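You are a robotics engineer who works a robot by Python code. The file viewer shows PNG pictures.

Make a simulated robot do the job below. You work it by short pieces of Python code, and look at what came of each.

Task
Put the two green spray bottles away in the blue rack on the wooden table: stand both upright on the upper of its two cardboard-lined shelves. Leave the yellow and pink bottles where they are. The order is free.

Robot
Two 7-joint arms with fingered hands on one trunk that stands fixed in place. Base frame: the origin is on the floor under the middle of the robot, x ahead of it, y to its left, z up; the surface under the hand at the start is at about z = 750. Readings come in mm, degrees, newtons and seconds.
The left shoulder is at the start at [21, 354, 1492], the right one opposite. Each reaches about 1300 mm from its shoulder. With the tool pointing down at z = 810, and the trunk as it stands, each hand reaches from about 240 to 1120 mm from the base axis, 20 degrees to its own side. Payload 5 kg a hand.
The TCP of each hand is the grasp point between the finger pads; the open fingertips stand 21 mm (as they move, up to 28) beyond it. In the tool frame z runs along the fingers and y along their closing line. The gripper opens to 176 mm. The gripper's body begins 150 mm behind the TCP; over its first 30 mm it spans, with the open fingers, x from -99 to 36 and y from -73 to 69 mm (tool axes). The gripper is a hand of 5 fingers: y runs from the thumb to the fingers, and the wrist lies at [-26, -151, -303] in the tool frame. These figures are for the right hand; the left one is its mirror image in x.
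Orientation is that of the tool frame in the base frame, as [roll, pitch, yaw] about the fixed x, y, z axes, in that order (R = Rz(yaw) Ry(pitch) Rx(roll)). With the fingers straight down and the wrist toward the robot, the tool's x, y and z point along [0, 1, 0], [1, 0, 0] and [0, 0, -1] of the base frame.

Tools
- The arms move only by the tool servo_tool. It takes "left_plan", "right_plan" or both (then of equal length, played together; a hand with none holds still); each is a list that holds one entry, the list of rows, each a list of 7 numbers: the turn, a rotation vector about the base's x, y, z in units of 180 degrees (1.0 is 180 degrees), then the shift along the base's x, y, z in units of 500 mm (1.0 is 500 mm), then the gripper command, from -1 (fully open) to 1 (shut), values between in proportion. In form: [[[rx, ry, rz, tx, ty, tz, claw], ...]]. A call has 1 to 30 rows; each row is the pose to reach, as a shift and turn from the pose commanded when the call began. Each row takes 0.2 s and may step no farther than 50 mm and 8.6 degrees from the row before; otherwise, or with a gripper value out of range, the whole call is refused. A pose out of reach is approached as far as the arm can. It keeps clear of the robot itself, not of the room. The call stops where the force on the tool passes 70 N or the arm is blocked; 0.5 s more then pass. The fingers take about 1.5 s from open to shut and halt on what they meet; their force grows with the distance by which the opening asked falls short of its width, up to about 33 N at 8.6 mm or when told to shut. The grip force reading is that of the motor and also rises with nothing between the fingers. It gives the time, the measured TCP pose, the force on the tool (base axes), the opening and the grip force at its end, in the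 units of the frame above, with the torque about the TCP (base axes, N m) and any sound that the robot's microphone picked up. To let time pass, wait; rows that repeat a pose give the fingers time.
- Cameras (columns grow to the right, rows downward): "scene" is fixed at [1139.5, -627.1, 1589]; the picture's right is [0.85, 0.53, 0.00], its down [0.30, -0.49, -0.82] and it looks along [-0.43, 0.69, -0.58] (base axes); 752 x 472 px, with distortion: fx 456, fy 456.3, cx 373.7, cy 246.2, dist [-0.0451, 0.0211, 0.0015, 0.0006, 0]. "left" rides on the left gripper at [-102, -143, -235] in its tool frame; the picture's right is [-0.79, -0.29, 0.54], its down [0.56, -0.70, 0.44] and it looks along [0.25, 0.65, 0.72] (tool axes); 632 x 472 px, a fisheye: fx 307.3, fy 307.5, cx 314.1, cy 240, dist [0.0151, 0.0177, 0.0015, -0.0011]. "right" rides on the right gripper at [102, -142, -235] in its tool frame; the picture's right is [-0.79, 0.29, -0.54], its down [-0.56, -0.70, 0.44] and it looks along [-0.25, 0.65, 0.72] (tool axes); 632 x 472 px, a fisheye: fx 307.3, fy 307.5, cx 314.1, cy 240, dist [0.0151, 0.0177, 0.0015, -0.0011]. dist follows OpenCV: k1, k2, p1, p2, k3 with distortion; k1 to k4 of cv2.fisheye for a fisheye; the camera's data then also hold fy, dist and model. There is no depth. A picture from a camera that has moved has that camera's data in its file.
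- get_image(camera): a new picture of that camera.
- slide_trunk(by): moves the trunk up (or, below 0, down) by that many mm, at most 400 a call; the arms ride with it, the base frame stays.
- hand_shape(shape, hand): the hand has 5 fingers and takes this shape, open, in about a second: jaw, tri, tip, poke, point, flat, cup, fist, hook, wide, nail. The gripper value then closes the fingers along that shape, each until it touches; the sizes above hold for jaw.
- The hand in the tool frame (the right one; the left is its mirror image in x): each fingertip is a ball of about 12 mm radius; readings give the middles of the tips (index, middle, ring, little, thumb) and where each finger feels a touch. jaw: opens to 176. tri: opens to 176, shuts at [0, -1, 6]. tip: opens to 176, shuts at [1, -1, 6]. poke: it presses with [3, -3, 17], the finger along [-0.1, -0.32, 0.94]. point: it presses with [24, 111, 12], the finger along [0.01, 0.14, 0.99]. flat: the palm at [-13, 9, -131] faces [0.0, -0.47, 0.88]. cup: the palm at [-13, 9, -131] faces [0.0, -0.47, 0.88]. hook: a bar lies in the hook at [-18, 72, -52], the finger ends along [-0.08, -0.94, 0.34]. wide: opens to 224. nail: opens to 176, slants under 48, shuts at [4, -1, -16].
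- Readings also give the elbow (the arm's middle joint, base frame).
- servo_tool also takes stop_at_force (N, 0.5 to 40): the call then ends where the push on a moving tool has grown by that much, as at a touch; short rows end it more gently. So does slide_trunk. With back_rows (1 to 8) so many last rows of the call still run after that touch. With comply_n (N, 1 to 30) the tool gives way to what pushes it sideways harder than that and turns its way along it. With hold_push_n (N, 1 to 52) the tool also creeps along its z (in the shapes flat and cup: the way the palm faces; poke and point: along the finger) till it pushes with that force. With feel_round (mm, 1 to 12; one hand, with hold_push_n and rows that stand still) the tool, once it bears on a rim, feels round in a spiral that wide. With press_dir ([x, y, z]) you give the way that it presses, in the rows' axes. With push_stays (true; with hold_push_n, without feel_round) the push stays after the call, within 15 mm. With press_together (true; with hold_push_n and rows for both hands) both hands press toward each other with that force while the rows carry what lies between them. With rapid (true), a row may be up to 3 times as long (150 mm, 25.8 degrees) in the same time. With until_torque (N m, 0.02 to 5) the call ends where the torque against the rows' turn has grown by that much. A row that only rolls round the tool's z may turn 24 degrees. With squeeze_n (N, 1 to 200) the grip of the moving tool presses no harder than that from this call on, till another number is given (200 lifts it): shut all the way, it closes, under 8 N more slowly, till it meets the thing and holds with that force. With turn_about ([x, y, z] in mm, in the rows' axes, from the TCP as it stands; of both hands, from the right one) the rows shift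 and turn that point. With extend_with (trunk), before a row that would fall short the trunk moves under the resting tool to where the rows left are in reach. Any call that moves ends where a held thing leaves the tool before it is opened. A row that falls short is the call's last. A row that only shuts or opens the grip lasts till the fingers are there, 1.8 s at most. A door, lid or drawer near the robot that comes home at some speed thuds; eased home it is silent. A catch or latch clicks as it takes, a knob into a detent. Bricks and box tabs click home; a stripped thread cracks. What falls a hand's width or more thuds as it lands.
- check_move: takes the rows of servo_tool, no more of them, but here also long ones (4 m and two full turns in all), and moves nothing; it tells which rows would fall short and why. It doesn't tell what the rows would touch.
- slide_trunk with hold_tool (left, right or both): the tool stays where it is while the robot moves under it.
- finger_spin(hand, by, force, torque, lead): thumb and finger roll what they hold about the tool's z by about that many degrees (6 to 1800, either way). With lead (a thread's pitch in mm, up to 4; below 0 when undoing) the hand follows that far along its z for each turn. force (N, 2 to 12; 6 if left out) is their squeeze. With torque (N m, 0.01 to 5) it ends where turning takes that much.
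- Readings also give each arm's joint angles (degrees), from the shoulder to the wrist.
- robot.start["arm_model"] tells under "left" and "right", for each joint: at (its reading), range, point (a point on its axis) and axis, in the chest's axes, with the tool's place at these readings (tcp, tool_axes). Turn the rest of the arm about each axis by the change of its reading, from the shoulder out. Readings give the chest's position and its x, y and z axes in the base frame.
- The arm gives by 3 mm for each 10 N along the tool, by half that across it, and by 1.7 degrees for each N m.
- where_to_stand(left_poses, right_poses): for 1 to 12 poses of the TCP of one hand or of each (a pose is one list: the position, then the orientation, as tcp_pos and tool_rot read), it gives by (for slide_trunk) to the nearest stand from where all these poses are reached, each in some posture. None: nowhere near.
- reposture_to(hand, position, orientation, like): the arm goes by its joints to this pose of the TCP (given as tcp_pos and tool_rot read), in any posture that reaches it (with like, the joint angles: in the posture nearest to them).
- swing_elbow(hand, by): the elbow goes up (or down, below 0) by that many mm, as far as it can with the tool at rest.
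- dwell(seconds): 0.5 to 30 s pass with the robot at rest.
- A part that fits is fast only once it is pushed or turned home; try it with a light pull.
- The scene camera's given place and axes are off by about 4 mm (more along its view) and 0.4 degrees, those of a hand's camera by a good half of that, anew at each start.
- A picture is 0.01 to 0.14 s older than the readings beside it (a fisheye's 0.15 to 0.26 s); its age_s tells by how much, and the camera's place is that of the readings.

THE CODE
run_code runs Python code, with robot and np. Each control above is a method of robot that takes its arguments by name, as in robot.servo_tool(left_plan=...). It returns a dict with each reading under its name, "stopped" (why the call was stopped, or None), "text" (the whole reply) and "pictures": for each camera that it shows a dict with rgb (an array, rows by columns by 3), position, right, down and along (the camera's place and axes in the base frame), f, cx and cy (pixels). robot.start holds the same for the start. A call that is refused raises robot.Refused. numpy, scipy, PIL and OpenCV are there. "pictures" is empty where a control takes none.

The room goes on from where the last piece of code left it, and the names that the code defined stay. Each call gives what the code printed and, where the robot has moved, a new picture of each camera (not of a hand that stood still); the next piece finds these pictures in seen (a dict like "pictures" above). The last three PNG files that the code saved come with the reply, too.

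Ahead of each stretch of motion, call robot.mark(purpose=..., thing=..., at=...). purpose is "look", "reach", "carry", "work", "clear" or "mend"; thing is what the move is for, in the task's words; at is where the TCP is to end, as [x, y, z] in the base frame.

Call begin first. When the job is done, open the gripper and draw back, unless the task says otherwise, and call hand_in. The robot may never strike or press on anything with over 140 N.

Request:
begin()

```text
The code runs in /workdir/runs/start0.
time_s: 0.0
left_tcp_pos: [715.8, 308.7, 1314.4]
left_tool_rot: [-180.0, -0.1, 90.1]
left_contact_force: [-0.5, -0.9, 0.2]
left_torque: [-0.01, 0.01, 0.03]
left_width: 175.5
left_finger_force: 0.0
left_shape: jaw
left_fingertips: [[-11.2, 100.7, 6.0], [19.5, 99.9, 7.5], [47.1, 101.4, 0.1], [74.9, 97.7, -32.1], [-0.3, -101.4, 4.1]]
left_joint angles: [84.6, 52.4, -66.0, 121.2, 62.4, -92.7, 62.6]
left_elbow: [354.2, 727.9, 1476.7]
right_tcp_pos: [766.4, -326.1, 1342.8]
right_tool_rot: [180.0, 0.1, 90.1]
right_contact_force: [-0.1, 1.5, 0.0]
right_torque: [-0.01, 0.02, -0.01]
right_width: 175.6
right_finger_force: 0.1
right_shape: jaw
right_fingertips: [[11.0, 100.4, 5.8], [-19.2, 100.3, 6.8], [-48.1, 100.8, -0.3], [-74.7, 98.5, -31.8], [0.4, -101.4, 3.9]]
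right_joint angles: [88.1, 50.9, -67.2, 112.8, -116.0, 90.5, -123.2]
right_elbow: [362.6, -721.1, 1493.7]
trunk travel left (down, up): [-650.0, 151.0]
chest position: [22.7, -0.4, 1491.8]
chest axes: [[0.9998, -0.0002, -0.0188], [0.0002, 1.0, 0.0], [0.0188, 0.0, 0.9998]]
at 0 s; pictures: scene, right, left
```

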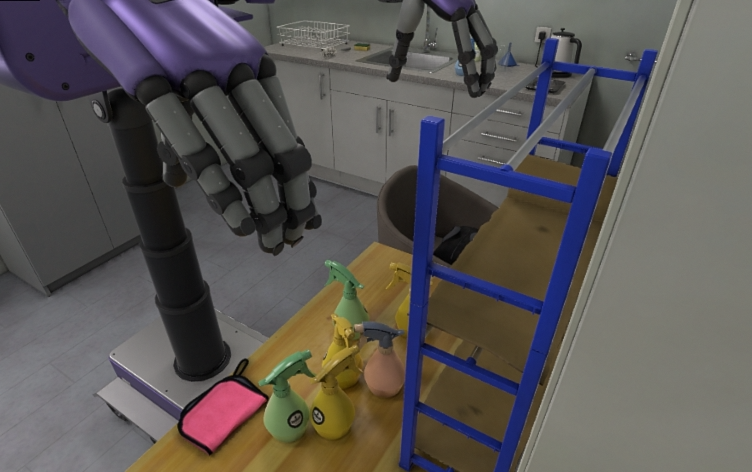

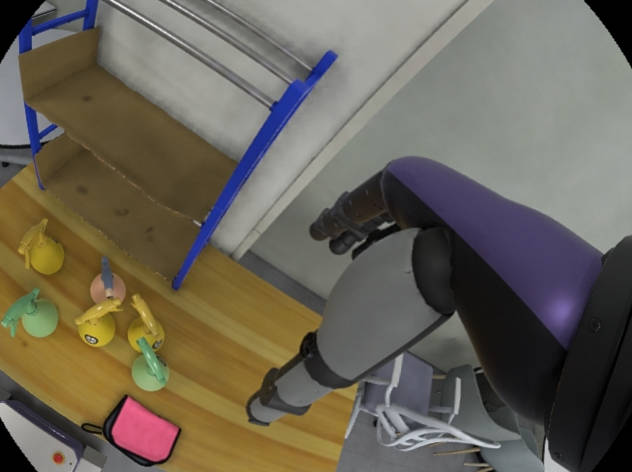

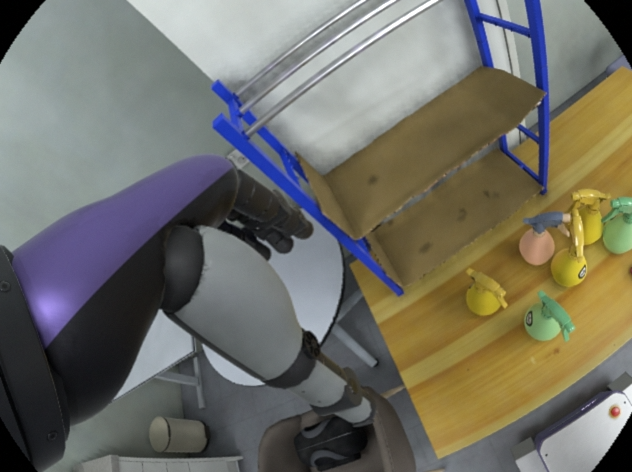

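```python
import numpy as np, cv2, json
from PIL import Image
print(robot.start.keys())
for k,v in robot.start['pictures'].items():
    print(k, {kk:(vv if kk!='rgb' else vv.shape) for kk,vv in v.items()})
print(robot.start['arm_model'])
print(robot.start['text'])
S0=robot.start['pictures']
for k,v in S0.items():
    im=Image.fromarray(v['rgb']); im.resize((im.width*2,im.height*2),Image.LANCZOS).save(f'{k}0.png')
```

```text
dict_keys(['stopped', 'text', 'time_s', 'left_tcp_pos', 'left_tool_rot', 'left_contact_force', 'left_torque', 'left_width', 'left_finger_force', 'left_shape', 'left_fingertips', 'left_joint angles', 'left_elbow', 'right_tcp_pos', 'right_tool_rot', 'right_contact_force', 'right_torque', 'right_width', 'right_finger_force', 'right_shape', 'right_fingertips', 'right_joint angles', 'right_elbow', 'trunk travel left (down, up)', 'chest position', 'chest axes', 'pictures', 'arm_model'])
scene {'position': array([1139.5, -627.1, 1589. ]), 'right': array([0.848, 0.53 , 0.   ]), 'down': array([ 0.305 , -0.488 , -0.8178]), 'along': array([-0.4334,  0.6935, -0.5755]), 'f': 456.0, 'cx': 373.7, 'cy': 246.2, 'fy': 456.3, 'dist': array([-0.0451,  0.0211,  0.0015,  0.0006,  0.    ]), 'model': 'radial', 'age_s': 0.08, 'rgb': (472, 752, 3)}
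right {'position': array([ 624.4, -223. , 1579.3]), 'right': array([ 0.2876, -0.7912,  0.5398]), 'down': array([-0.7043, -0.5565, -0.4406]), 'along': array([ 0.649 , -0.2535, -0.7173]), 'f': 307.3, 'cx': 314.1, 'cy': 240.0, 'fy': 307.5, 'dist': array([ 0.0151,  0.0177,  0.0015, -0.0011]), 'model': 'fisheye', 'age_s': 0.21, 'rgb': (472, 632, 3)}
left {'position': array([ 572.6,  205.3, 1549.4]), 'right': array([-0.2892, -0.7893, -0.5416]), 'down': array([-0.703 ,  0.5592, -0.4394]), 'along': array([ 0.6497,  0.2537, -0.7166]), 'f': 307.3, 'cx': 314.1, 'cy': 240.0, 'fy': 307.5, 'dist': array([ 0.0151,  0.0177,  0.0015, -0.0011]), 'model': 'fisheye', 'age_s': 0.178, 'rgb': (472, 632, 3)}
{'left': {'at': [84.63, 52.37, -65.95, 121.17, 62.36, -92.67, 62.61], 'range': [[-66.0, 170.0], [-23.0, 147.0], [-147.0, 147.0], [2.0, 144.0], [-164.0, 164.0], [-115.0, 115.0], [-172.0, 172.0]], 'point': [[-1.7, 268.3, 0.3], [-1.7, 354.1, 0.3], [89.5, 472.7, -6.9], [329.8, 728.9, -11.0], [411.9, 612.4, 41.9], [515.1, 334.5, 143.2], [549.6, 334.6, 100.4]], 'axis': [[0.0, -1.0, 0.0], [0.0792, 0.0, 0.9969], [-0.6086, -0.792, 0.0483], [0.2494, -0.2487, -0.9359], [-0.3295, 0.887, -0.3235], [-0.691, -0.46, -0.5576], [-0.6274, -0.0015, 0.7787]], 'slides': [False, False, False, False, False, False, False], 'tcp': [675.6, 308.7, -154.4], 'tool_axes': [[-0.0009, 1.0, 0.0012], [0.9995, 0.0008, 0.0324], [0.0324, 0.0012, -0.9995]]}, 'right': {'at': [88.05, 50.85, -67.18, 112.79, -115.96, 90.51, -123.22], 'range': [[-66.0, 170.0], [-23.0, 147.0], [-147.0, 147.0], [2.0, 144.0], [-164.0, 164.0], [-115.0, 115.0], [-172.0, 172.0]], 'point': [[-1.7, -268.4, 0.3], [-1.7, -354.2, 0.3], [92.9, -470.3, -1.6], [340.0, -719.9, 7.9], [433.8, -614.5, 64.3], [565.8, -352.3, 173.8], [600.3, -352.4, 131.0]], 'axis': [[0.0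, -1.0, 0.0], [-0.0195, 0.0, -0.9998], [0.6312, -0.7755, -0.0123], [-0.2828, -0.2449, 0.9274], [0.4214, 0.8368, 0.3495], [-0.6509, 0.5474, -0.5259], [0.6277, -0.0015, -0.7785]], 'slides': [False, False, False, False, False, False, False], 'tcp': [726.4, -326.6, -123.8], 'tool_axes': [[0.0006, 1.0, -0.0015], [0.9995, -0.0005, 0.0328], [0.0328, -0.0015, -0.9995]]}}
time_s: 0.0
left_tcp_pos: [715.8, 308.7, 1314.4]
left_tool_rot: [-180.0, -0.1, 90.1]
left_contact_force: [-0.5, -0.9, 0.2]
left_torque: [-0.01, 0.01, 0.03]
left_width: 175.5
left_finger_force: 0.0
left_shape: jaw
left_fingertips: [[-11.2, 100.7, 6.0], [19.5, 99.9, 7.5], [47.1, 101.4, 0.1], [74.9, 97.7, -32.1], [-0.3, -101.4, 4.1]]
left_joint angles: [84.6, 52.4, -66.0, 121.2, 62.4, -92.7, 62.6]
left_elbow: [354.2, 727.9, 1476.7]
right_tcp_pos: [766.4, -326.1, 1342.8]
right_tool_rot: [180.0, 0.1, 90.1]
right_contact_force: [-0.1, 1.5, 0.0]
right_torque: [-0.01, 0.02, -0.01]
right_width: 175.6
right_finger_force: 0.1
right_shape: jaw
right_fingertips: [[11.0, 100.4, 5.8], [-19.2, 100.3, 6.8], [-48.1, 100.8, -0.3], [-74.7, 98.5, -31.8], [0.4, -101.4, 3.9]]
right_joint angles: [88.1, 50.9, -67.2, 112.8, -116.0, 90.5, -123.2]
right_elbow: [362.6, -721.1, 1493.7]
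trunk travel left (down, up): [-650.0, 151.0]
chest position: [22.7, -0.4, 1491.8]
chest axes: [[0.9998, -0.0002, -0.0188], [0.0002, 1.0, 0.0], [0.0188, 0.0, 0.9998]]
at 0 s; pictures: scene0.png, right0.png, left0.png
```

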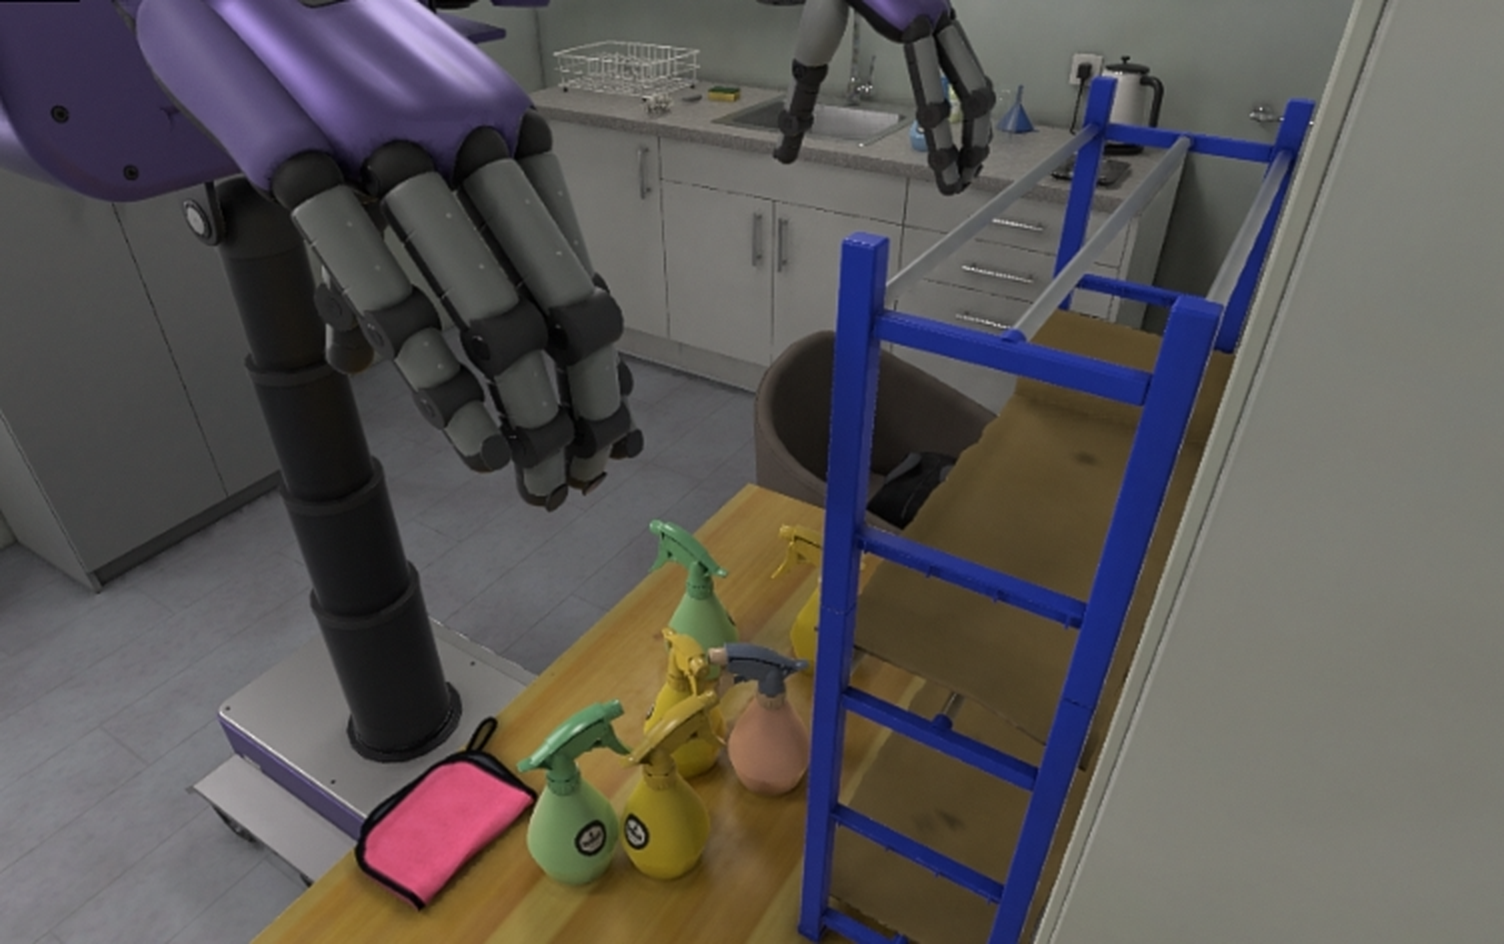

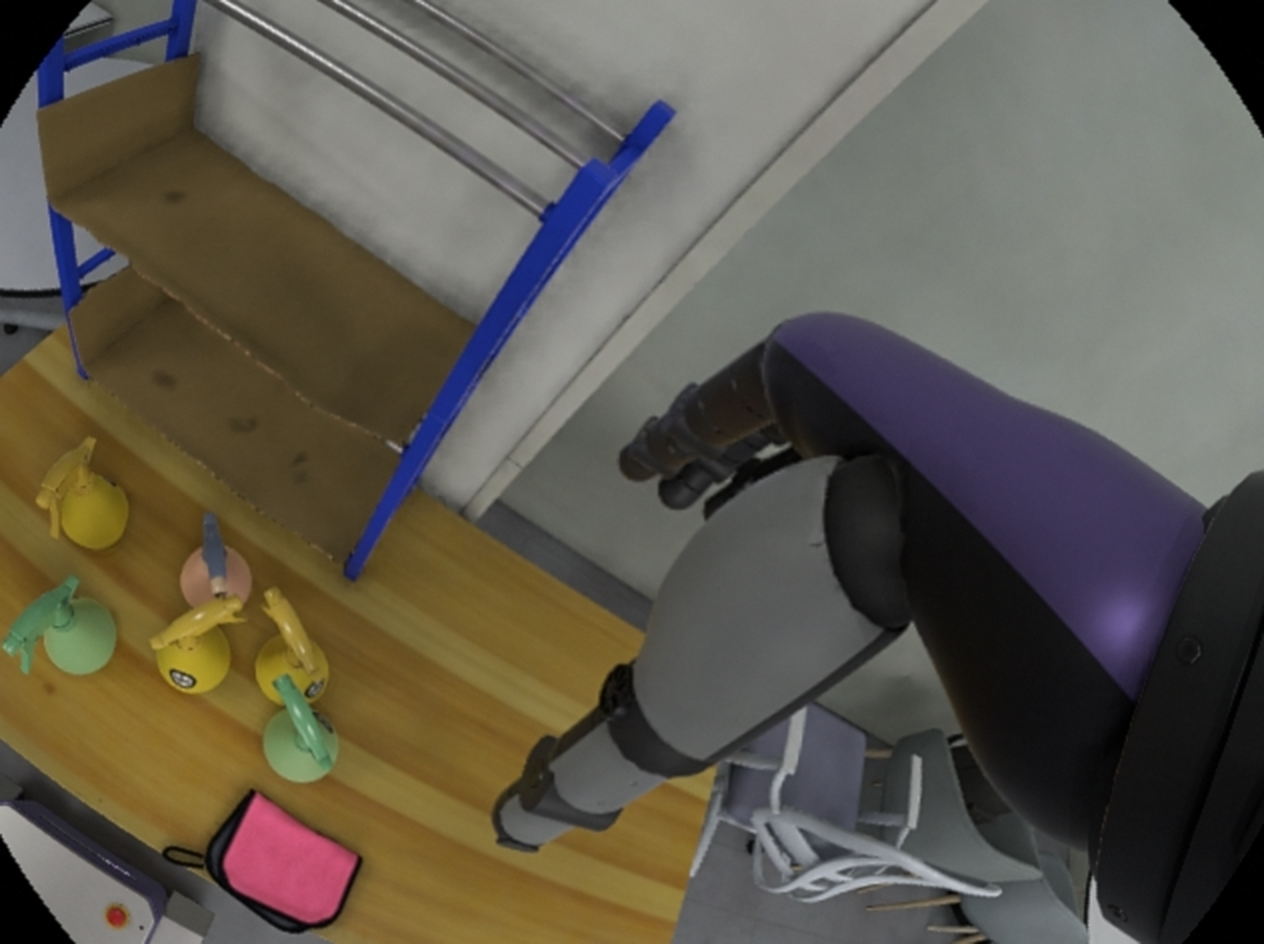

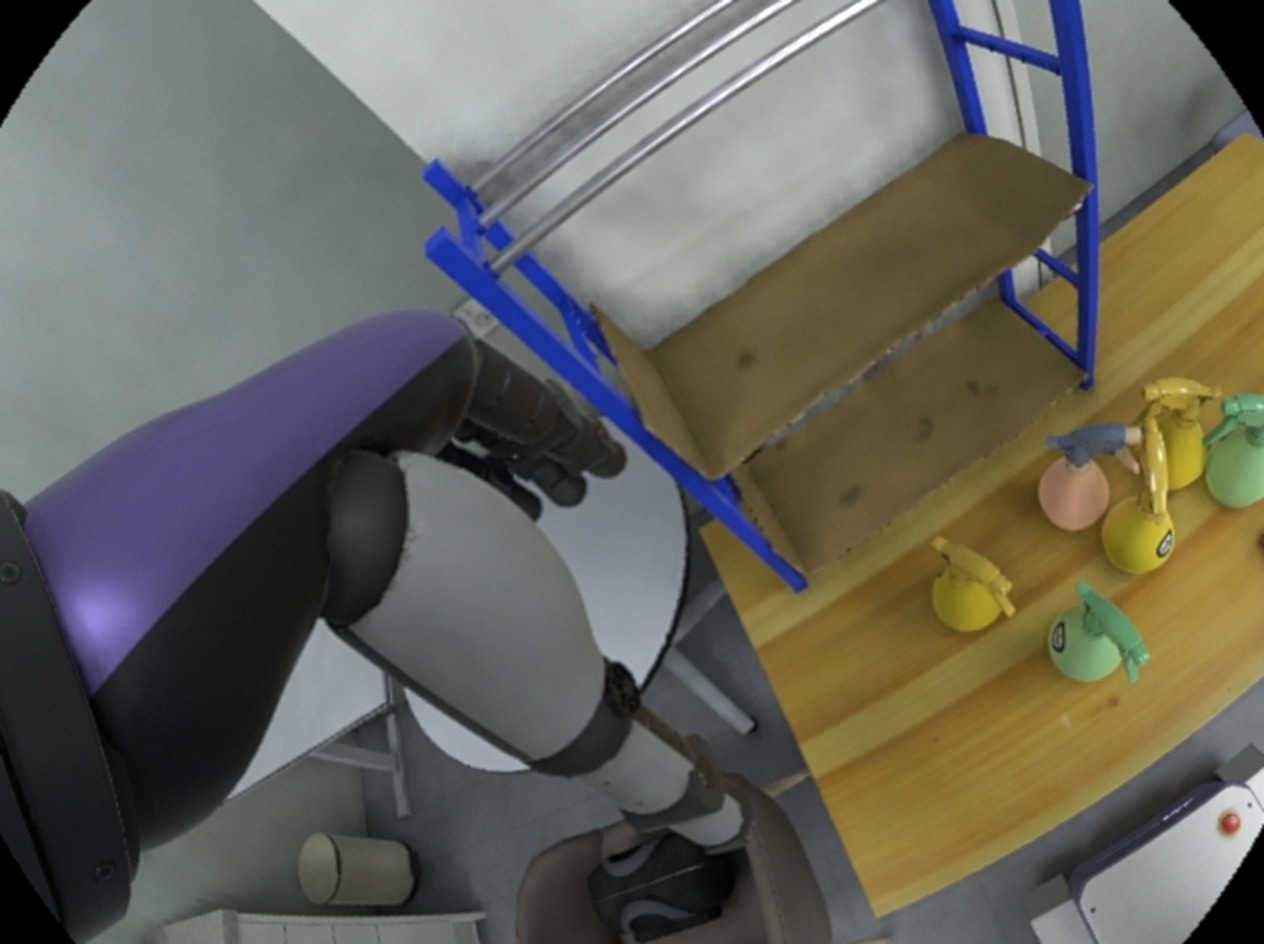

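```python
from scipy.spatial.transform import Rotation as Rot
from PIL import ImageDraw
def Kmat(c): return np.array([[c['f'],0,c['cx']],[0,c['fy'],c['cy']],[0,0,1.]])
def Rc(c): return np.array([c['right'],c['down'],c['along']]).T
def ray(c,uv):
    p=np.array(uv,float).reshape(1,1,2)
    if c['model']=='fisheye':
        x=(p[0,0,0]-c['cx'])/c['f']; y=(p[0,0,1]-c['cy'])/c['fy']
        td=np.hypot(x,y); k=c['dist']; t=td
        for i in range(20):
            t=td/(1+k[0]*t**2+k[1]*t**4+k[2]*t**6+k[3]*t**8)
        d=np.array([np.sin(t)*x/td,np.sin(t)*y/td,np.cos(t)])
    else:
        q=cv2.undistortPoints(p,Kmat(c),np.array(c['dist']))[0,0]; d=np.array([q[0],q[1],1.])
    d=Rc(c)@d
    return np.array(c['position'],float), d/np.linalg.norm(d)
def proj(c,P):
    P=np.atleast_2d(np.array(P,float)); q=(P-c['position'])@Rc(c)
    if c['model']=='fisheye':
        r=np.hypot(q[:,0],q[:,1])+1e-9; t=np.arctan2(r,q[:,2]); k=c['dist']
        td=t*(1+k[0]*t**2+k[1]*t**4+k[2]*t**6+k[3]*t**8)
        return np.c_[c['cx']+c['f']*td*q[:,0]/r, c['cy']+c['fy']*td*q[:,1]/r]
    x=q[:,0]/q[:,2]; y=q[:,1]/q[:,2]; k1,k2,p1,p2,k3=c['dist']; r2=x*x+y*y
    s=1+k1*r2+k2*r2**2+k3*r2**3
    return np.c_[c['cx']+c['f']*(x*s+2*p1*x*y+p2*(r2+2*x*x)), c['cy']+c['fy']*(y*s+p1*(r2+2*y*y)+2*p2*x*y)]
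def tri(*obs):
    A=np.zeros((3,3)); b=np.zeros(3); rs=[]
    for c,uv in obs:
        o,d=ray(c,uv); M=np.eye(3)-np.outer(d,d); A+=M; b+=M@o; rs.append((o,M))
    P=np.linalg.solve(A,b)
    return P.round(1), [round(float(np.linalg.norm(M@(P-o))),1) for o,M in rs]
def onz(c,uv,z):
    o,d=ray(c,uv); return (o+d*(z-o[2])/d[2]).round(1)
def zoom(c,box,s,name,pts=None,lines=None,grid=10):
    x0,y0,x1,y1=box
    im=Image.fromarray(c['rgb']).crop(box).resize(((x1-x0)*s,(y1-y0)*s),Image.BICUBIC)
    d=ImageDraw.Draw(im)
    f=lambda u,v:((u-x0+.5)*s,(v-y0+.5)*s)
    if grid:
        for u in range((x0//grid+1)*grid,x1,grid):
            a=f(u,y0)[0]; d.line([a,0,a,8],fill='white')
            if (u//grid)%2==0: d.text((a-8,10),str(u),fill='white')
        for v in range((y0//grid+1)*grid,y1,grid):
            a=f(x0,v)[1]; d.line([0,a,8,a],fill='white')
            if (v//grid)%2==0: d.text((10,a-5),str(v),fill='white')
    if pts is not None:
        for u,v in proj(c,pts):
            a,b=f(u,v); d.ellipse([a-2,b-2,a+2,b+2],fill='red')
    if lines is not None:
        for L in lines:
            d.line([f(u,v) for u,v in proj(c,L)],fill='red')
    im.save(name); return im
sc,cr,cl=S0['scene'],S0['right'],S0['left']
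zoom(sc,(240,245,430,455),5,'a.png'); zoom(cr,(0,205,190,405),5,'b.png'); zoom(cl,(450,175,632,355),6,'c.png')
```

```text
at 0 s; pictures: a.png, b.png, c.png
```

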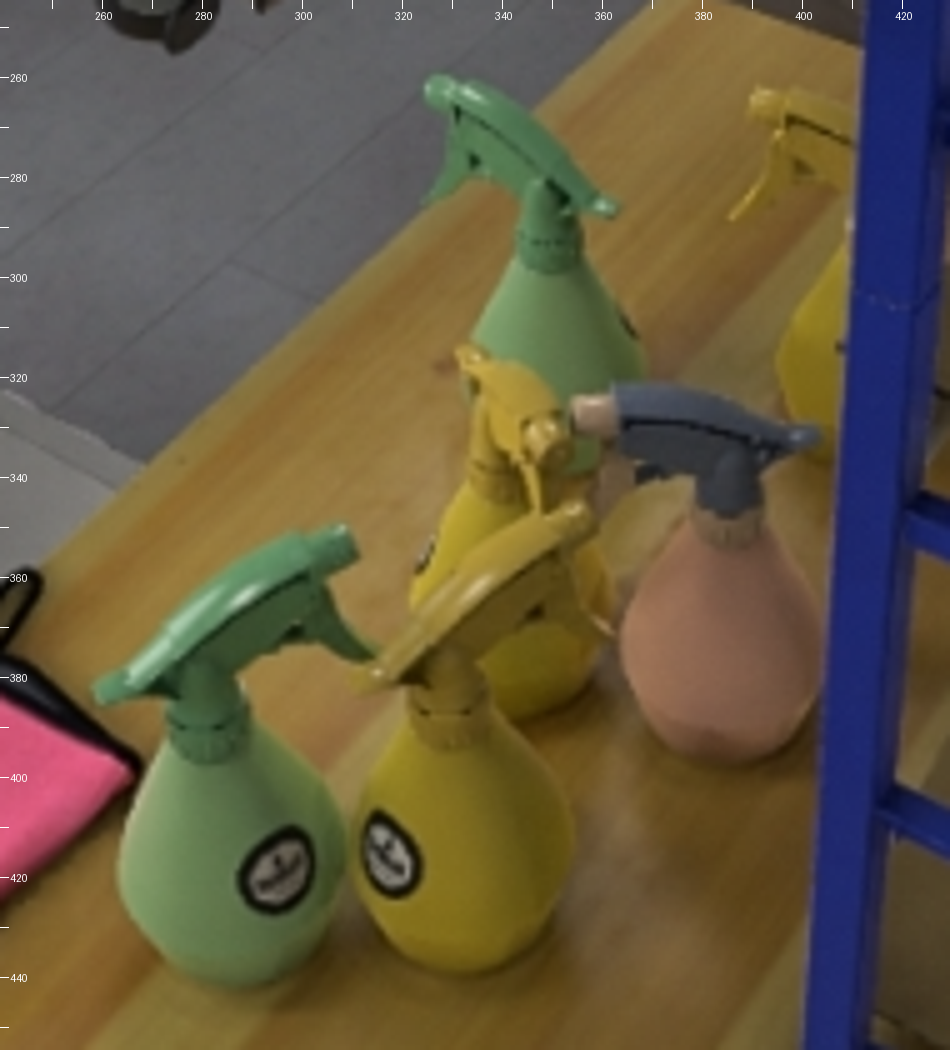

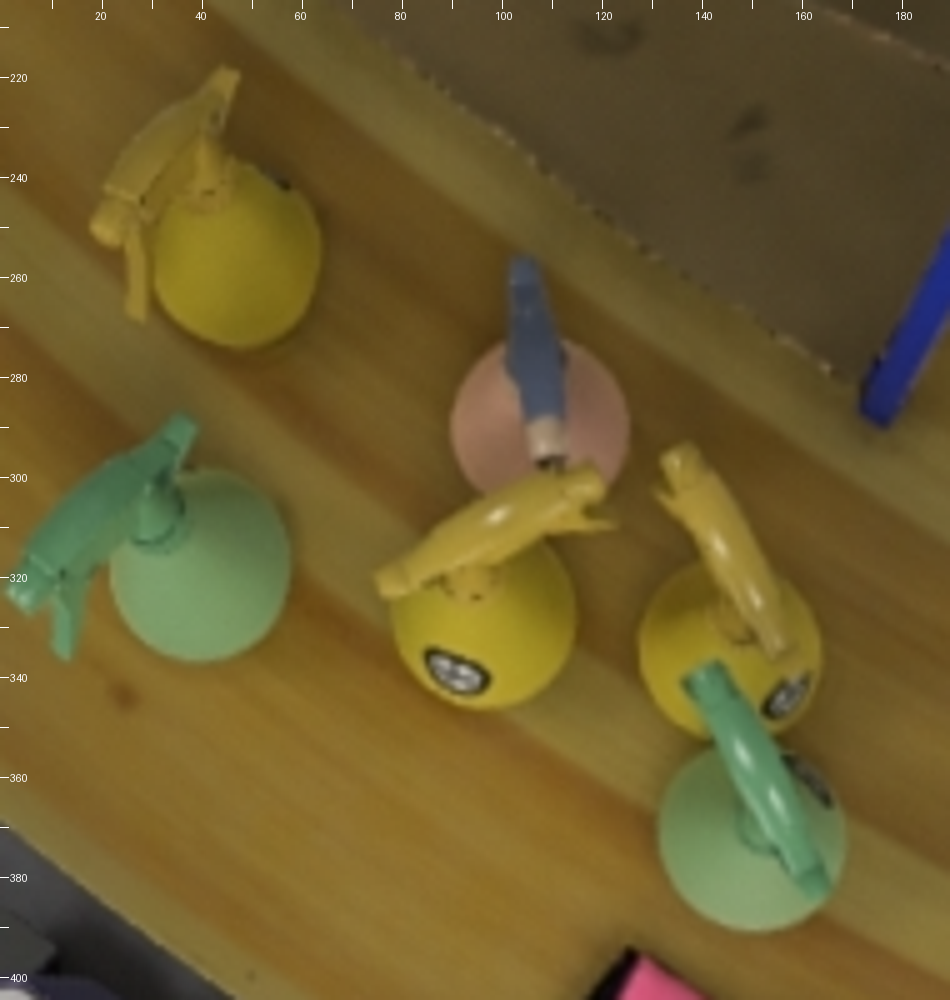

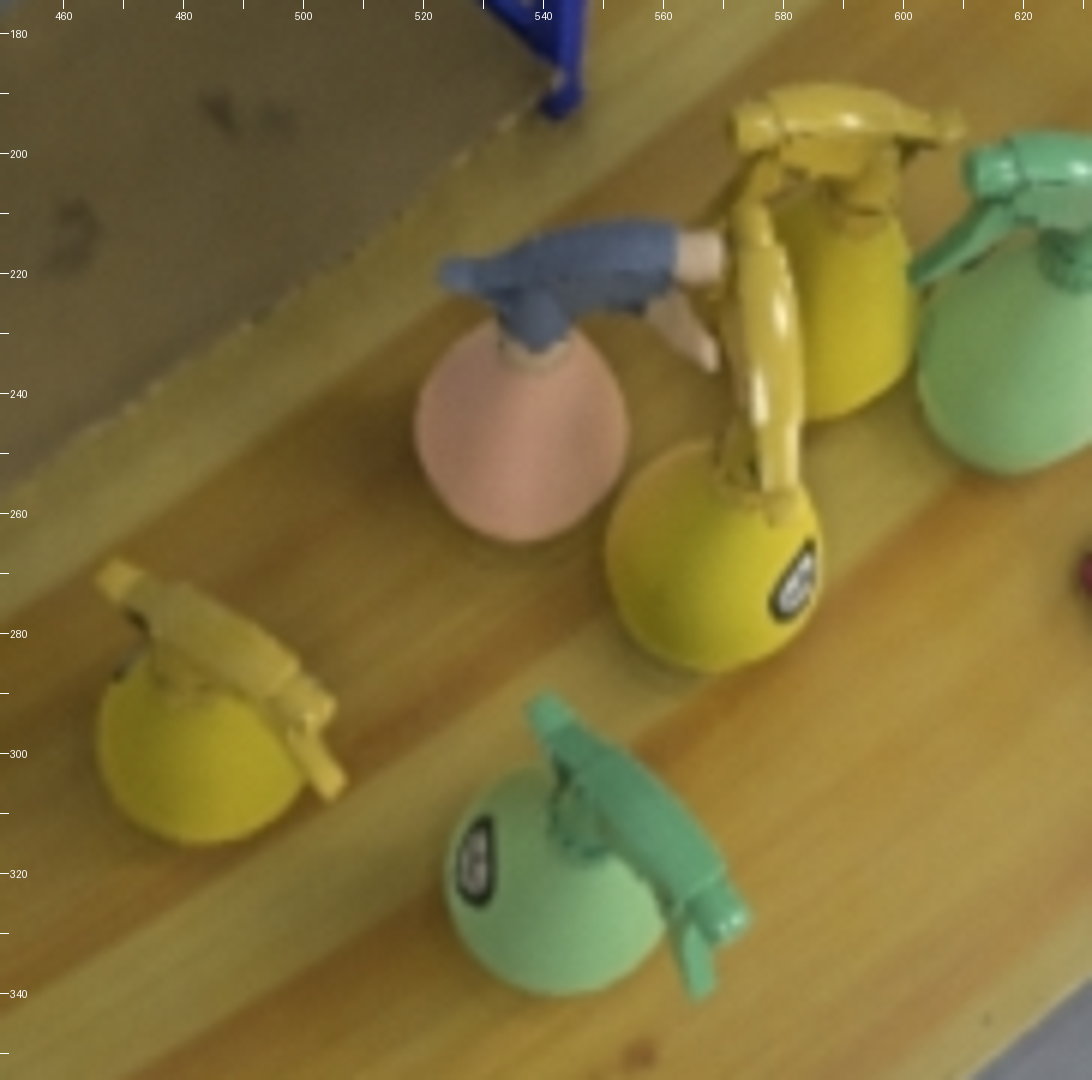

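```python
print('G1 (left) nozzle',tri((sc,(327,262.5)),(cr,(4,323.5)),(cl,(571.5,328))))
print('G1 tail',tri((sc,(361.5,286)),(cr,(36.5,289)),(cl,(540,292))))
print('G1 trigger',tri((sc,(324.5,284.5)),(cr,(12.5,335.5)),(cl,(566,340))))
print('G1 collar',tri((sc,(349.5,293)),(cr,(31,308)),(cl,(546.5,312))))
print('G1 body',tri((sc,(350,322)),(cr,(40,318)),(cl,(542.5,321.5))))
print('G2 (right) nozzle',tri((sc,(309,353)),(cr,(139.5,339)),(cl,(611.5,202.5))))
print('G2 tail',tri((sc,(259.5,382.5)),(cr,(163,382.5))))
print('G2 trigger',tri((sc,(315,375.5)),(cl,(601.5,220.5))))
print('G2 collar',tri((sc,(281,390)),(cl,(628,217))))
print('G2 body',tri((sc,(286,418)),(cr,(149.7,371.8)),(cl,(620,235))))
print('Y near G2 body',tri((sc,(332,415)),(cr,(145.5,334.5)),(cl,(585,226))))
print('Y near G2 nozzle',tri((sc,(356,347)),(cr,(135,295)),(cl,(572,196))))
print('Y near G2 tail',tri((sc,(310,380.5)),(cr,(155,335)),(cl,(609.5,196))))
print('Y mid body',tri((sc,(342,367)),(cr,(96,328)),(cl,(568.5,267.5))))
print('Y mid nozzle',tri((sc,(349.5,333)),(cr,(119,301)),(cl,(574,208))))
print('Y mid tail',tri((sc,(333,314.5)),(cr,(76,321)),(cl,(580,261))))
print('pink body',tri((sc,(384.5,374)),(cr,(107.5,290)),(cl,(536.3,246))))
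print('Y left body',tri((cr,(46.5,256)),(cl,(483.5,297))))
print('knot',tri((sc,(329.5,317.5)),(cr,(24,343.5)),(cl,(556,350))))
zoom(sc,(390,20,680,472),3,'a.png',grid=20); zoom(cr,(0,0,350,300),4,'b.png',grid=20); zoom(cl,(200,0,570,310),4,'c.png',grid=20)
```

```text
G1 (left) nozzle (array([595.1,  40. , 945.5]), [3.9, 5.5, 2.9])
G1 tail (array([690.4,  41.3, 915.2]), [3.6, 5.3, 3.1])
G1 trigger (array([583.6,  41.2, 871.5]), [4.4, 4.8, 3.6])
G1 collar (array([654.8,  43.1, 874.8]), [2.9, 3.9, 3.1])
G1 body (array([653.8,  42.7, 781.1]), [4.4, 6.4, 3.8])
G2 (right) nozzle (array([ 730.7, -198.4,  942.8]), [4.0, 7.4, 5.5])
G2 tail (array([ 677. , -279. ,  902.5]), [3.1, 3.1])
G2 trigger (array([ 736.7, -195.9,  873.7]), [1.3, 1.3])
G2 collar (array([ 701.8, -255.9,  871. ]), [1.4, 1.4])
G2 body (array([ 697.9, -253.1,  783. ]), [4.2, 8.0, 5.2])
Y near G2 body (array([ 773.5, -198. ,  783. ]), [3.9, 7.2, 4.9])
Y near G2 nozzle (array([ 799. , -142.1,  945. ]), [3.3, 4.9, 3.5])
Y near G2 tail (array([ 755.8, -225.6,  913.1]), [7.4, 11.1, 5.6])
Y mid body (array([718.5, -86.9, 783.8]), [4.1, 8.0, 5.3])
Y mid nozzle (array([ 771.1, -122.2,  949.6]), [3.5, 6.3, 5.9])
Y mid tail (array([689.3, -67. , 913.2]), [4.1, 6.0, 3.8])
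pink body (array([812.1, -56.9, 788.5]), [3.6, 6.7, 4.6])
Y left body (array([781.7, 128. , 802.5]), [3.3, 3.3])
knot (array([581.6,  48.5, 754.8]), [3.8, 7.0, 4.2])
at 0 s; pictures: a.png, b.png, c.png
```

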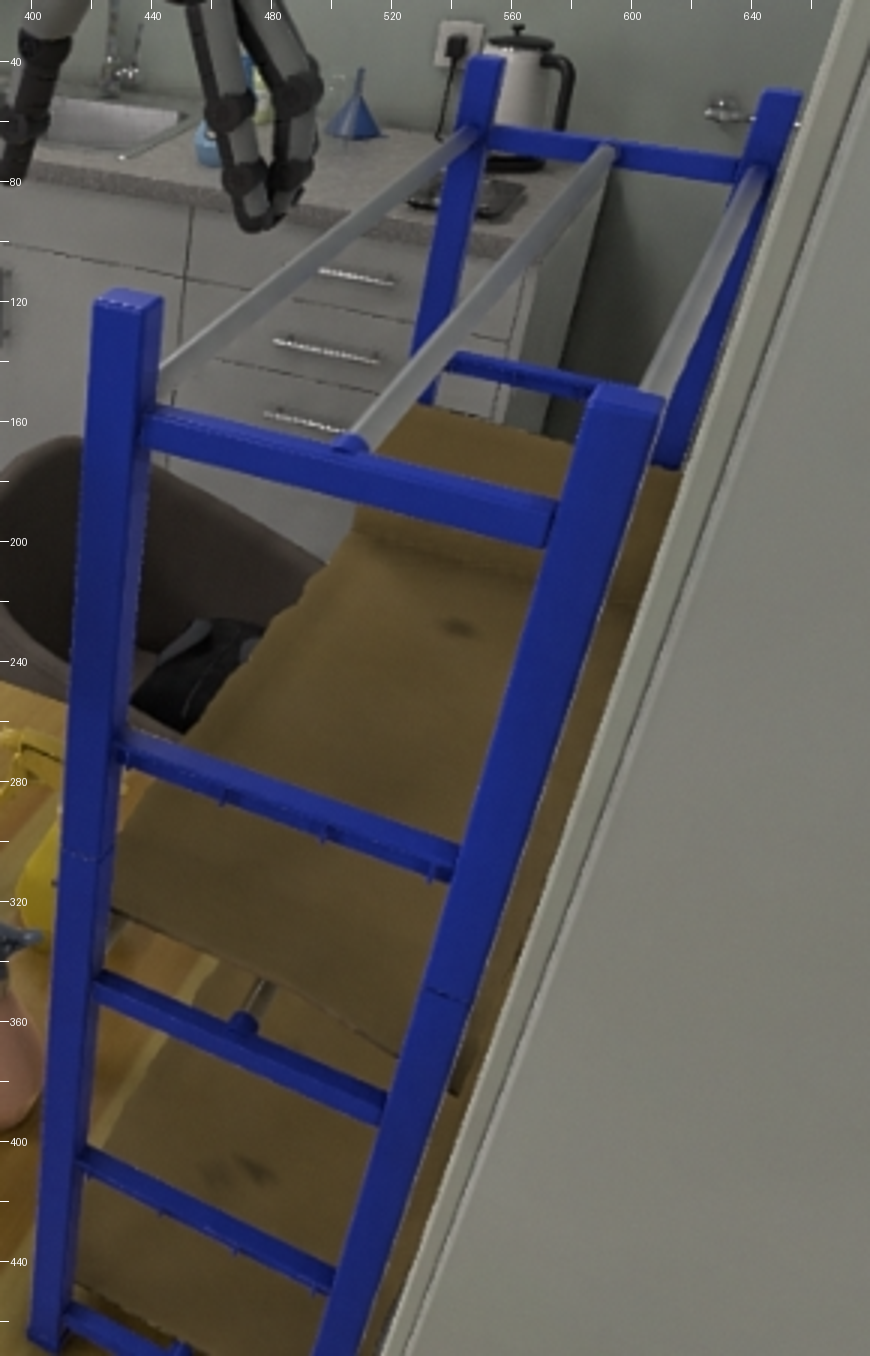

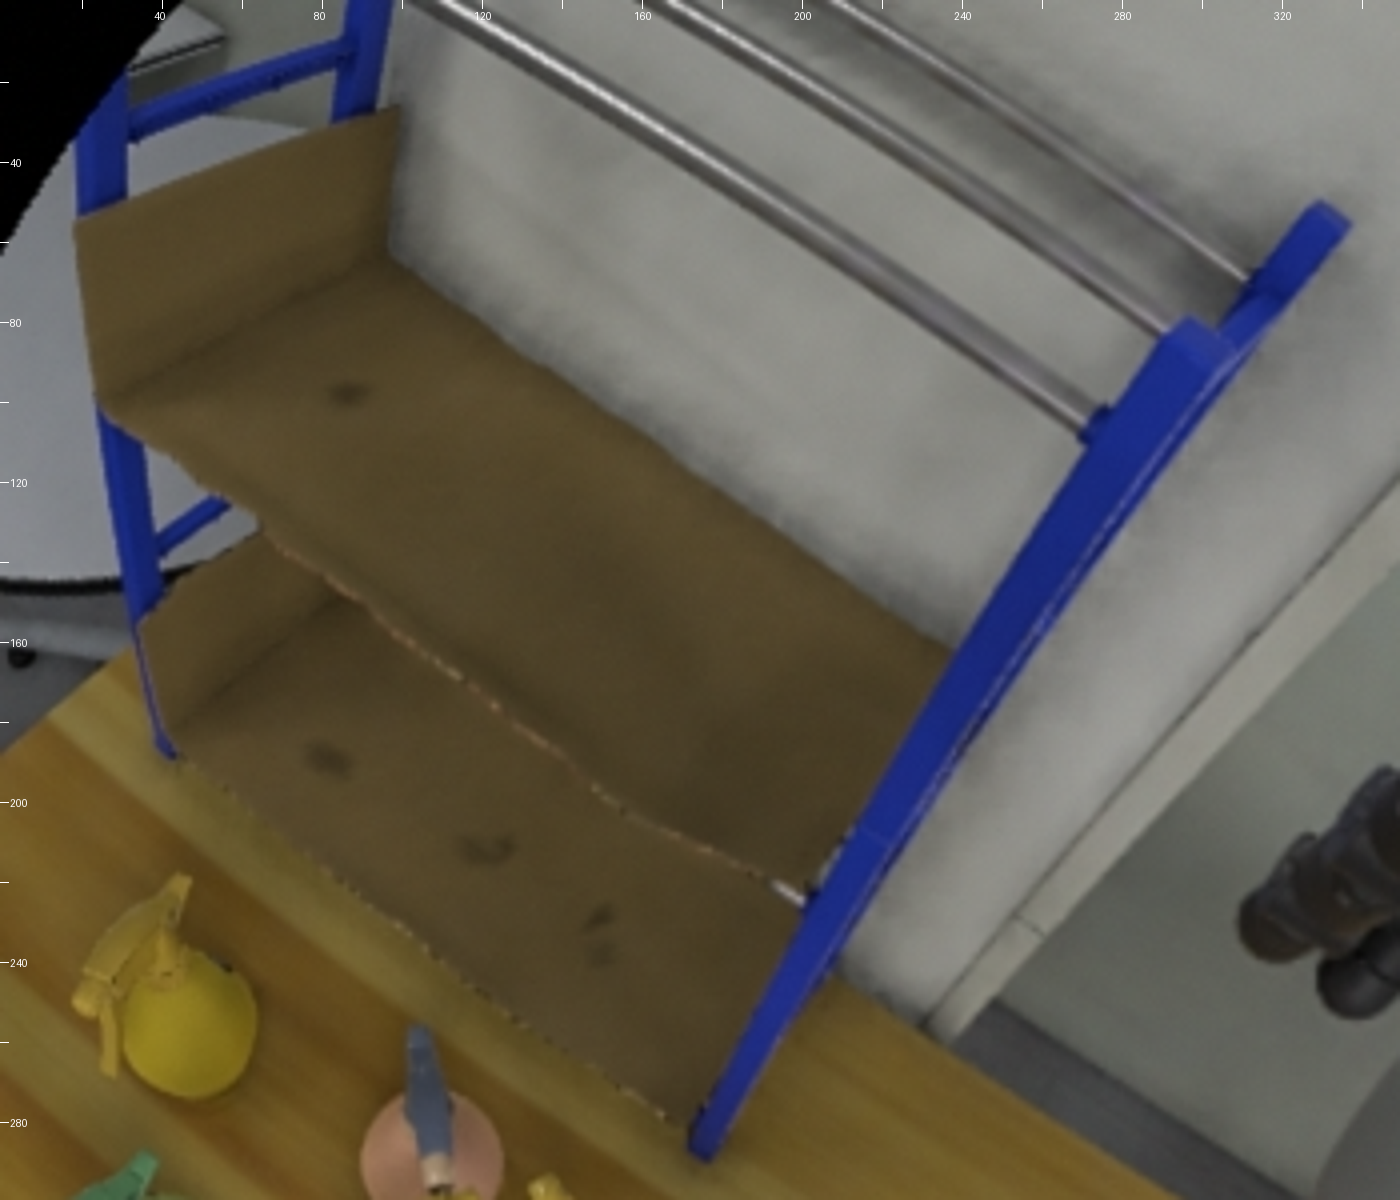

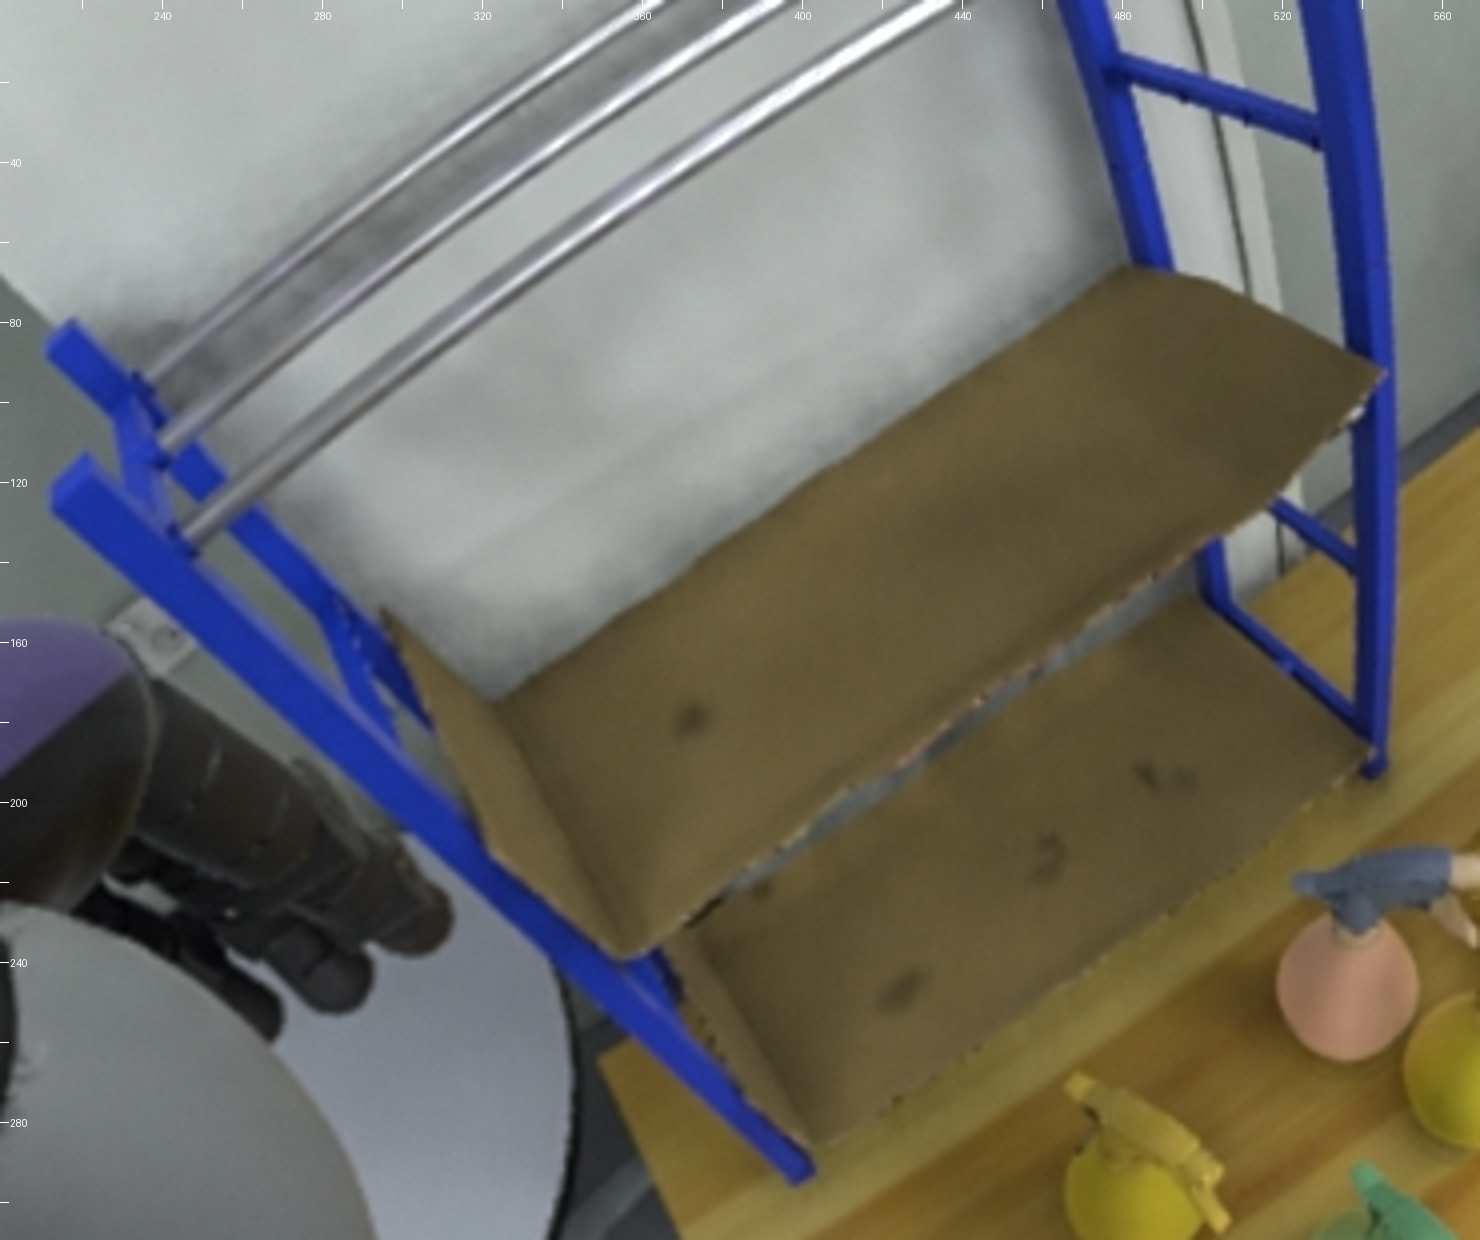

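```python
from scipy.optimize import least_squares
import copy
F={
'G1noz':dict(s=(327,262.5),r=(4,323.5),l=(571.5,328)),
'G1tail':dict(s=(361.5,286),r=(36.5,289),l=(540,292)),
'G1trig':dict(s=(324.5,284.5),r=(12.5,335.5),l=(566,340)),
'G1collar':dict(s=(349.5,293),r=(31,308),l=(546.5,312)),
'G1body':dict(s=(350,322),r=(40,318),l=(542.5,321.5)),
'G2noz':dict(s=(309,353),r=(139.5,339),l=(611.5,202.5)),
'G2tail':dict(s=(259.5,382.5),r=(163,382.5)),
'G2trig':dict(s=(315,375.5),l=(601.5,220.5)),
'G2collar':dict(s=(281,390),l=(628,217)),
'G2body':dict(s=(286,418),r=(149.7,371.8),l=(620,235)),
'Y1body':dict(s=(332,415),r=(145.5,334.5),l=(585,226)),
'Y1noz':dict(s=(356,347),r=(135,295),l=(572,196)),
'Y1tail':dict(s=(310,380.5),r=(155,335),l=(609.5,196)),
'Y2body':dict(s=(342,367),r=(96,328),l=(568.5,267.5)),
'Y2noz':dict(s=(349.5,333),r=(119,301),l=(574,208)),
'Y2tail':dict(s=(333,314.5),r=(76,321),l=(580,261)),
'Pbody':dict(s=(384.5,374),r=(107.5,290),l=(536.3,246)),
'Ptail':dict(s=(403,331.5),r=(104,256.5),l=(523,220)),
'Y3body':dict(r=(46.5,256),l=(483.5,297)),
'Y3noz':dict(s=(390.5,265),r=(20,251),l=(503,293)),
'Y3trig':dict(s=(385.5,288),r=(27,268),l=(505.5,306)),
'Y3tail':dict(r=(45.5,219),l=(467,269)),
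'knot':dict(s=(329.5,317.5),r=(24,343.5),l=(556,350)),
'FRtop':dict(s=(432,118),r=(299,84)),
'BRtop':dict(s=(599,151),r=(332,53)),
'FLtop':dict(s=(551,39.5),l=(216.5,119)),
'BLtop':dict(s=(649,50.5),l=(214,83)),
'FRfoot':dict(s=(404,468),r=(175,288),l=(542.5,192.5)),
'FLfoot':dict(r=(41,188),l=(400,293)),
'stainU':dict(s=(542,228.5),r=(86.5,98),l=(372,179)),
'U_FL':dict(s=(507,196),r=(24.5,102),l=(355.5,238.5)),
'flapF':dict(r=(18,55),l=(321.5,212)),
'flapB':dict(r=(99,25.5),l=(294.5,151)),
'U_BL':dict(r=(97,63),l=(324,174)),
'stL1':dict(r=(82,189),l=(424,246.5)),
'stL2':dict(r=(121,211),l=(461,213)),
'stL3':dict(r=(149,228.5),l=(486,193)),
'tableFL':dict(s=(375,242.5),l=(438,458)),
}
C0=dict(s=sc,r=cr,l=cl)
def adj(c,p):
    c=dict(c); R=Rot.from_rotvec(np.radians(p[3:6])).as_matrix()
    c['position']=np.array(c['position'])+p[:3]
    for k in('right','down','along'): c[k]=R@c[k]
    return c
names=list(F)
P0=np.array([tri(*[(C0[k],uv) for k,uv in F[n].items()])[0] for n in names])
sig=np.r_[[4]*3,[.4]*3,[2.4]*3,[.25]*3,[2.4]*3,[.25]*3]
def res(x):
    C={k:adj(C0[k],x[6*i:6*i+6]) for i,k in enumerate('srl')}
    r=list(x[:18]/sig)
    for j,n in enumerate(names):
        for k,uv in F[n].items(): r+=list((proj(C[k],x[18+3*j:21+3*j])[0]-uv)/0.7)
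    return np.array(r)
o=least_squares(res,np.r_[np.zeros(18),P0.ravel()],loss='soft_l1')
print(o.x[:18].reshape(3,6).round(2))
CA={k:adj(C0[k],o.x[6*i:6*i+6]) for i,k in enumerate('srl')}
PT={}
for n in names:
    p,e=tri(*[(CA[k],uv) for k,uv in F[n].items()]); PT[n]=p; print(n,p,e)
```

```text
[[ 0.87  4.82 -0.76  0.04  0.18 -0.14]
 [-0.05 -2.14  3.19 -0.11 -0.26 -0.04]
 [-0.26  0.5  -2.27  0.33  0.11 -0.05]]
G1noz [595.9  43.  945.3] [0.5, 0.4, 0.8]
G1tail [691.3  44.1 914.9] [0.2, 0.5, 0.7]
G1trig [584.4  44.3 871.4] [1.8, 1.0, 1.7]
G1collar [655.6  46.  874.6] [1.1, 1.8, 1.2]
G1body [654.6  45.6 780.9] [1.0, 0.7, 0.3]
G2noz [ 731.3 -195.9  942.2] [0.8, 1.5, 1.0]
G2tail [ 681.2 -279.6  913. ] [0.2, 0.2]
G2trig [ 734.5 -188.9  872.7] [0.4, 0.4]
G2collar [ 699.4 -248.6  869.7] [0.8, 0.8]
G2body [ 698.2 -250.3  782.6] [0.8, 1.0, 1.7]
Y1body [ 773.9 -195.3  782.6] [0.4, 0.3, 0.4]
Y1noz [ 799.8 -139.7  944.5] [0.6, 1.4, 1.1]
Y1tail [ 756.3 -223.1  912.5] [3.6, 6.3, 3.2]
Y2body [719.1 -84.1 783.3] [1.0, 1.3, 0.9]
Y2noz [ 771.9 -119.7  948.9] [0.7, 2.2, 2.4]
Y2tail [690.  -64.3 912.7] [0.3, 0.4, 0.1]
Pbody [812.9 -54.3 788.1] [0.1, 0.1, 0.2]
Ptail [840.  -28.8 911.4] [0.2, 0.3, 0.5]
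Y3body [786.3 131.7 787.2] [0.4, 0.4]
Y3noz [726.5 112.7 945.7] [1.4, 1.5, 1.3]
Y3trig [717.7 110.9 872.7] [1.1, 0.7, 0.6]
Y3tail [823.6 139.2 912.8] [0.1, 0.1]
knot [582.3  51.6 754.8] [1.1, 1.0, 0.6]
FRtop [ 946.3 -195.4 1426. ] [0.1, 0.1]
BRtop [1110.9 -192.9 1425.8] [0.1, 0.1]
FLtop [ 944.9  307.9 1425.7] [0.3, 0.3]
BLtop [1108.1  308.1 1425.4] [0.0, 0.0]
FRfoot [ 940.6 -195.8  741.1] [0.7, 0.8, 0.5]
FLfoot [936.1 313.9 752.6] [2.2, 2.2]
stainU [1022.9  200.2 1098. ] [0.2, 0.4, 0.3]
U_FL [ 920.3  289.6 1098.6] [1.5, 2.0, 0.5]
flapF [ 921.3  298.2 1205.7] [0.2, 0.2]
flapB [1129.3  295.5 1197.6] [0.4, 0.4]
U_BL [1126.6  282.  1100.7] [0.8, 0.8]
stL1 [992.3 186.9 801.4] [0.7, 0.7]
stL2 [1008.1   49.4  807.9] [0.5, 0.5]
stL3 [1016.8  -44.9  802.9] [0.6, 0.6]
tableFL [497.3 414.5 748.4] [1.2, 1.2]
at 0 s; pictures: none, as the robot has not moved
```

```python
def avg(cam,n=8):
    L=[]
    for i in range(n):
        r=robot.get_image(camera=cam); p=r['pictures'][cam]; L.append(p['rgb'].astype(float))
    p=dict(p); p['rgb']=np.clip(np.mean(L,0),0,255).astype(np.uint8); return p
A={k:avg(n) for k,n in zip('srl',('scene','right','left'))}
for k in 'srl':
    print(A[k]['position'],C0[k]['position']); CA[k]['rgb']=A[k]['rgb']
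def enh(c,lo,hi):
    c=dict(c); c['rgb']=np.clip((c['rgb'].astype(float)-lo)/(hi-lo)*255,0,255).astype(np.uint8); return c
zoom(enh(CA['s'],20,130),(410,150,630,400),5,'a.png',grid=10); zoom(enh(CA['r'],20,130),(0,20,260,250),5,'b.png',grid=10); zoom(enh(CA['l'],20,140),(290,50,560,260),5,'c.png',grid=10)
```

```text
[1139.5 -627.1 1589. ] [1139.5 -627.1 1589. ]
[ 624.4 -223.  1579.3] [ 624.4 -223.  1579.3]
[ 572.6  205.3 1549.4] [ 572.6  205.3 1549.4]
at 0 s; pictures: a.png, b.png, c.png
```

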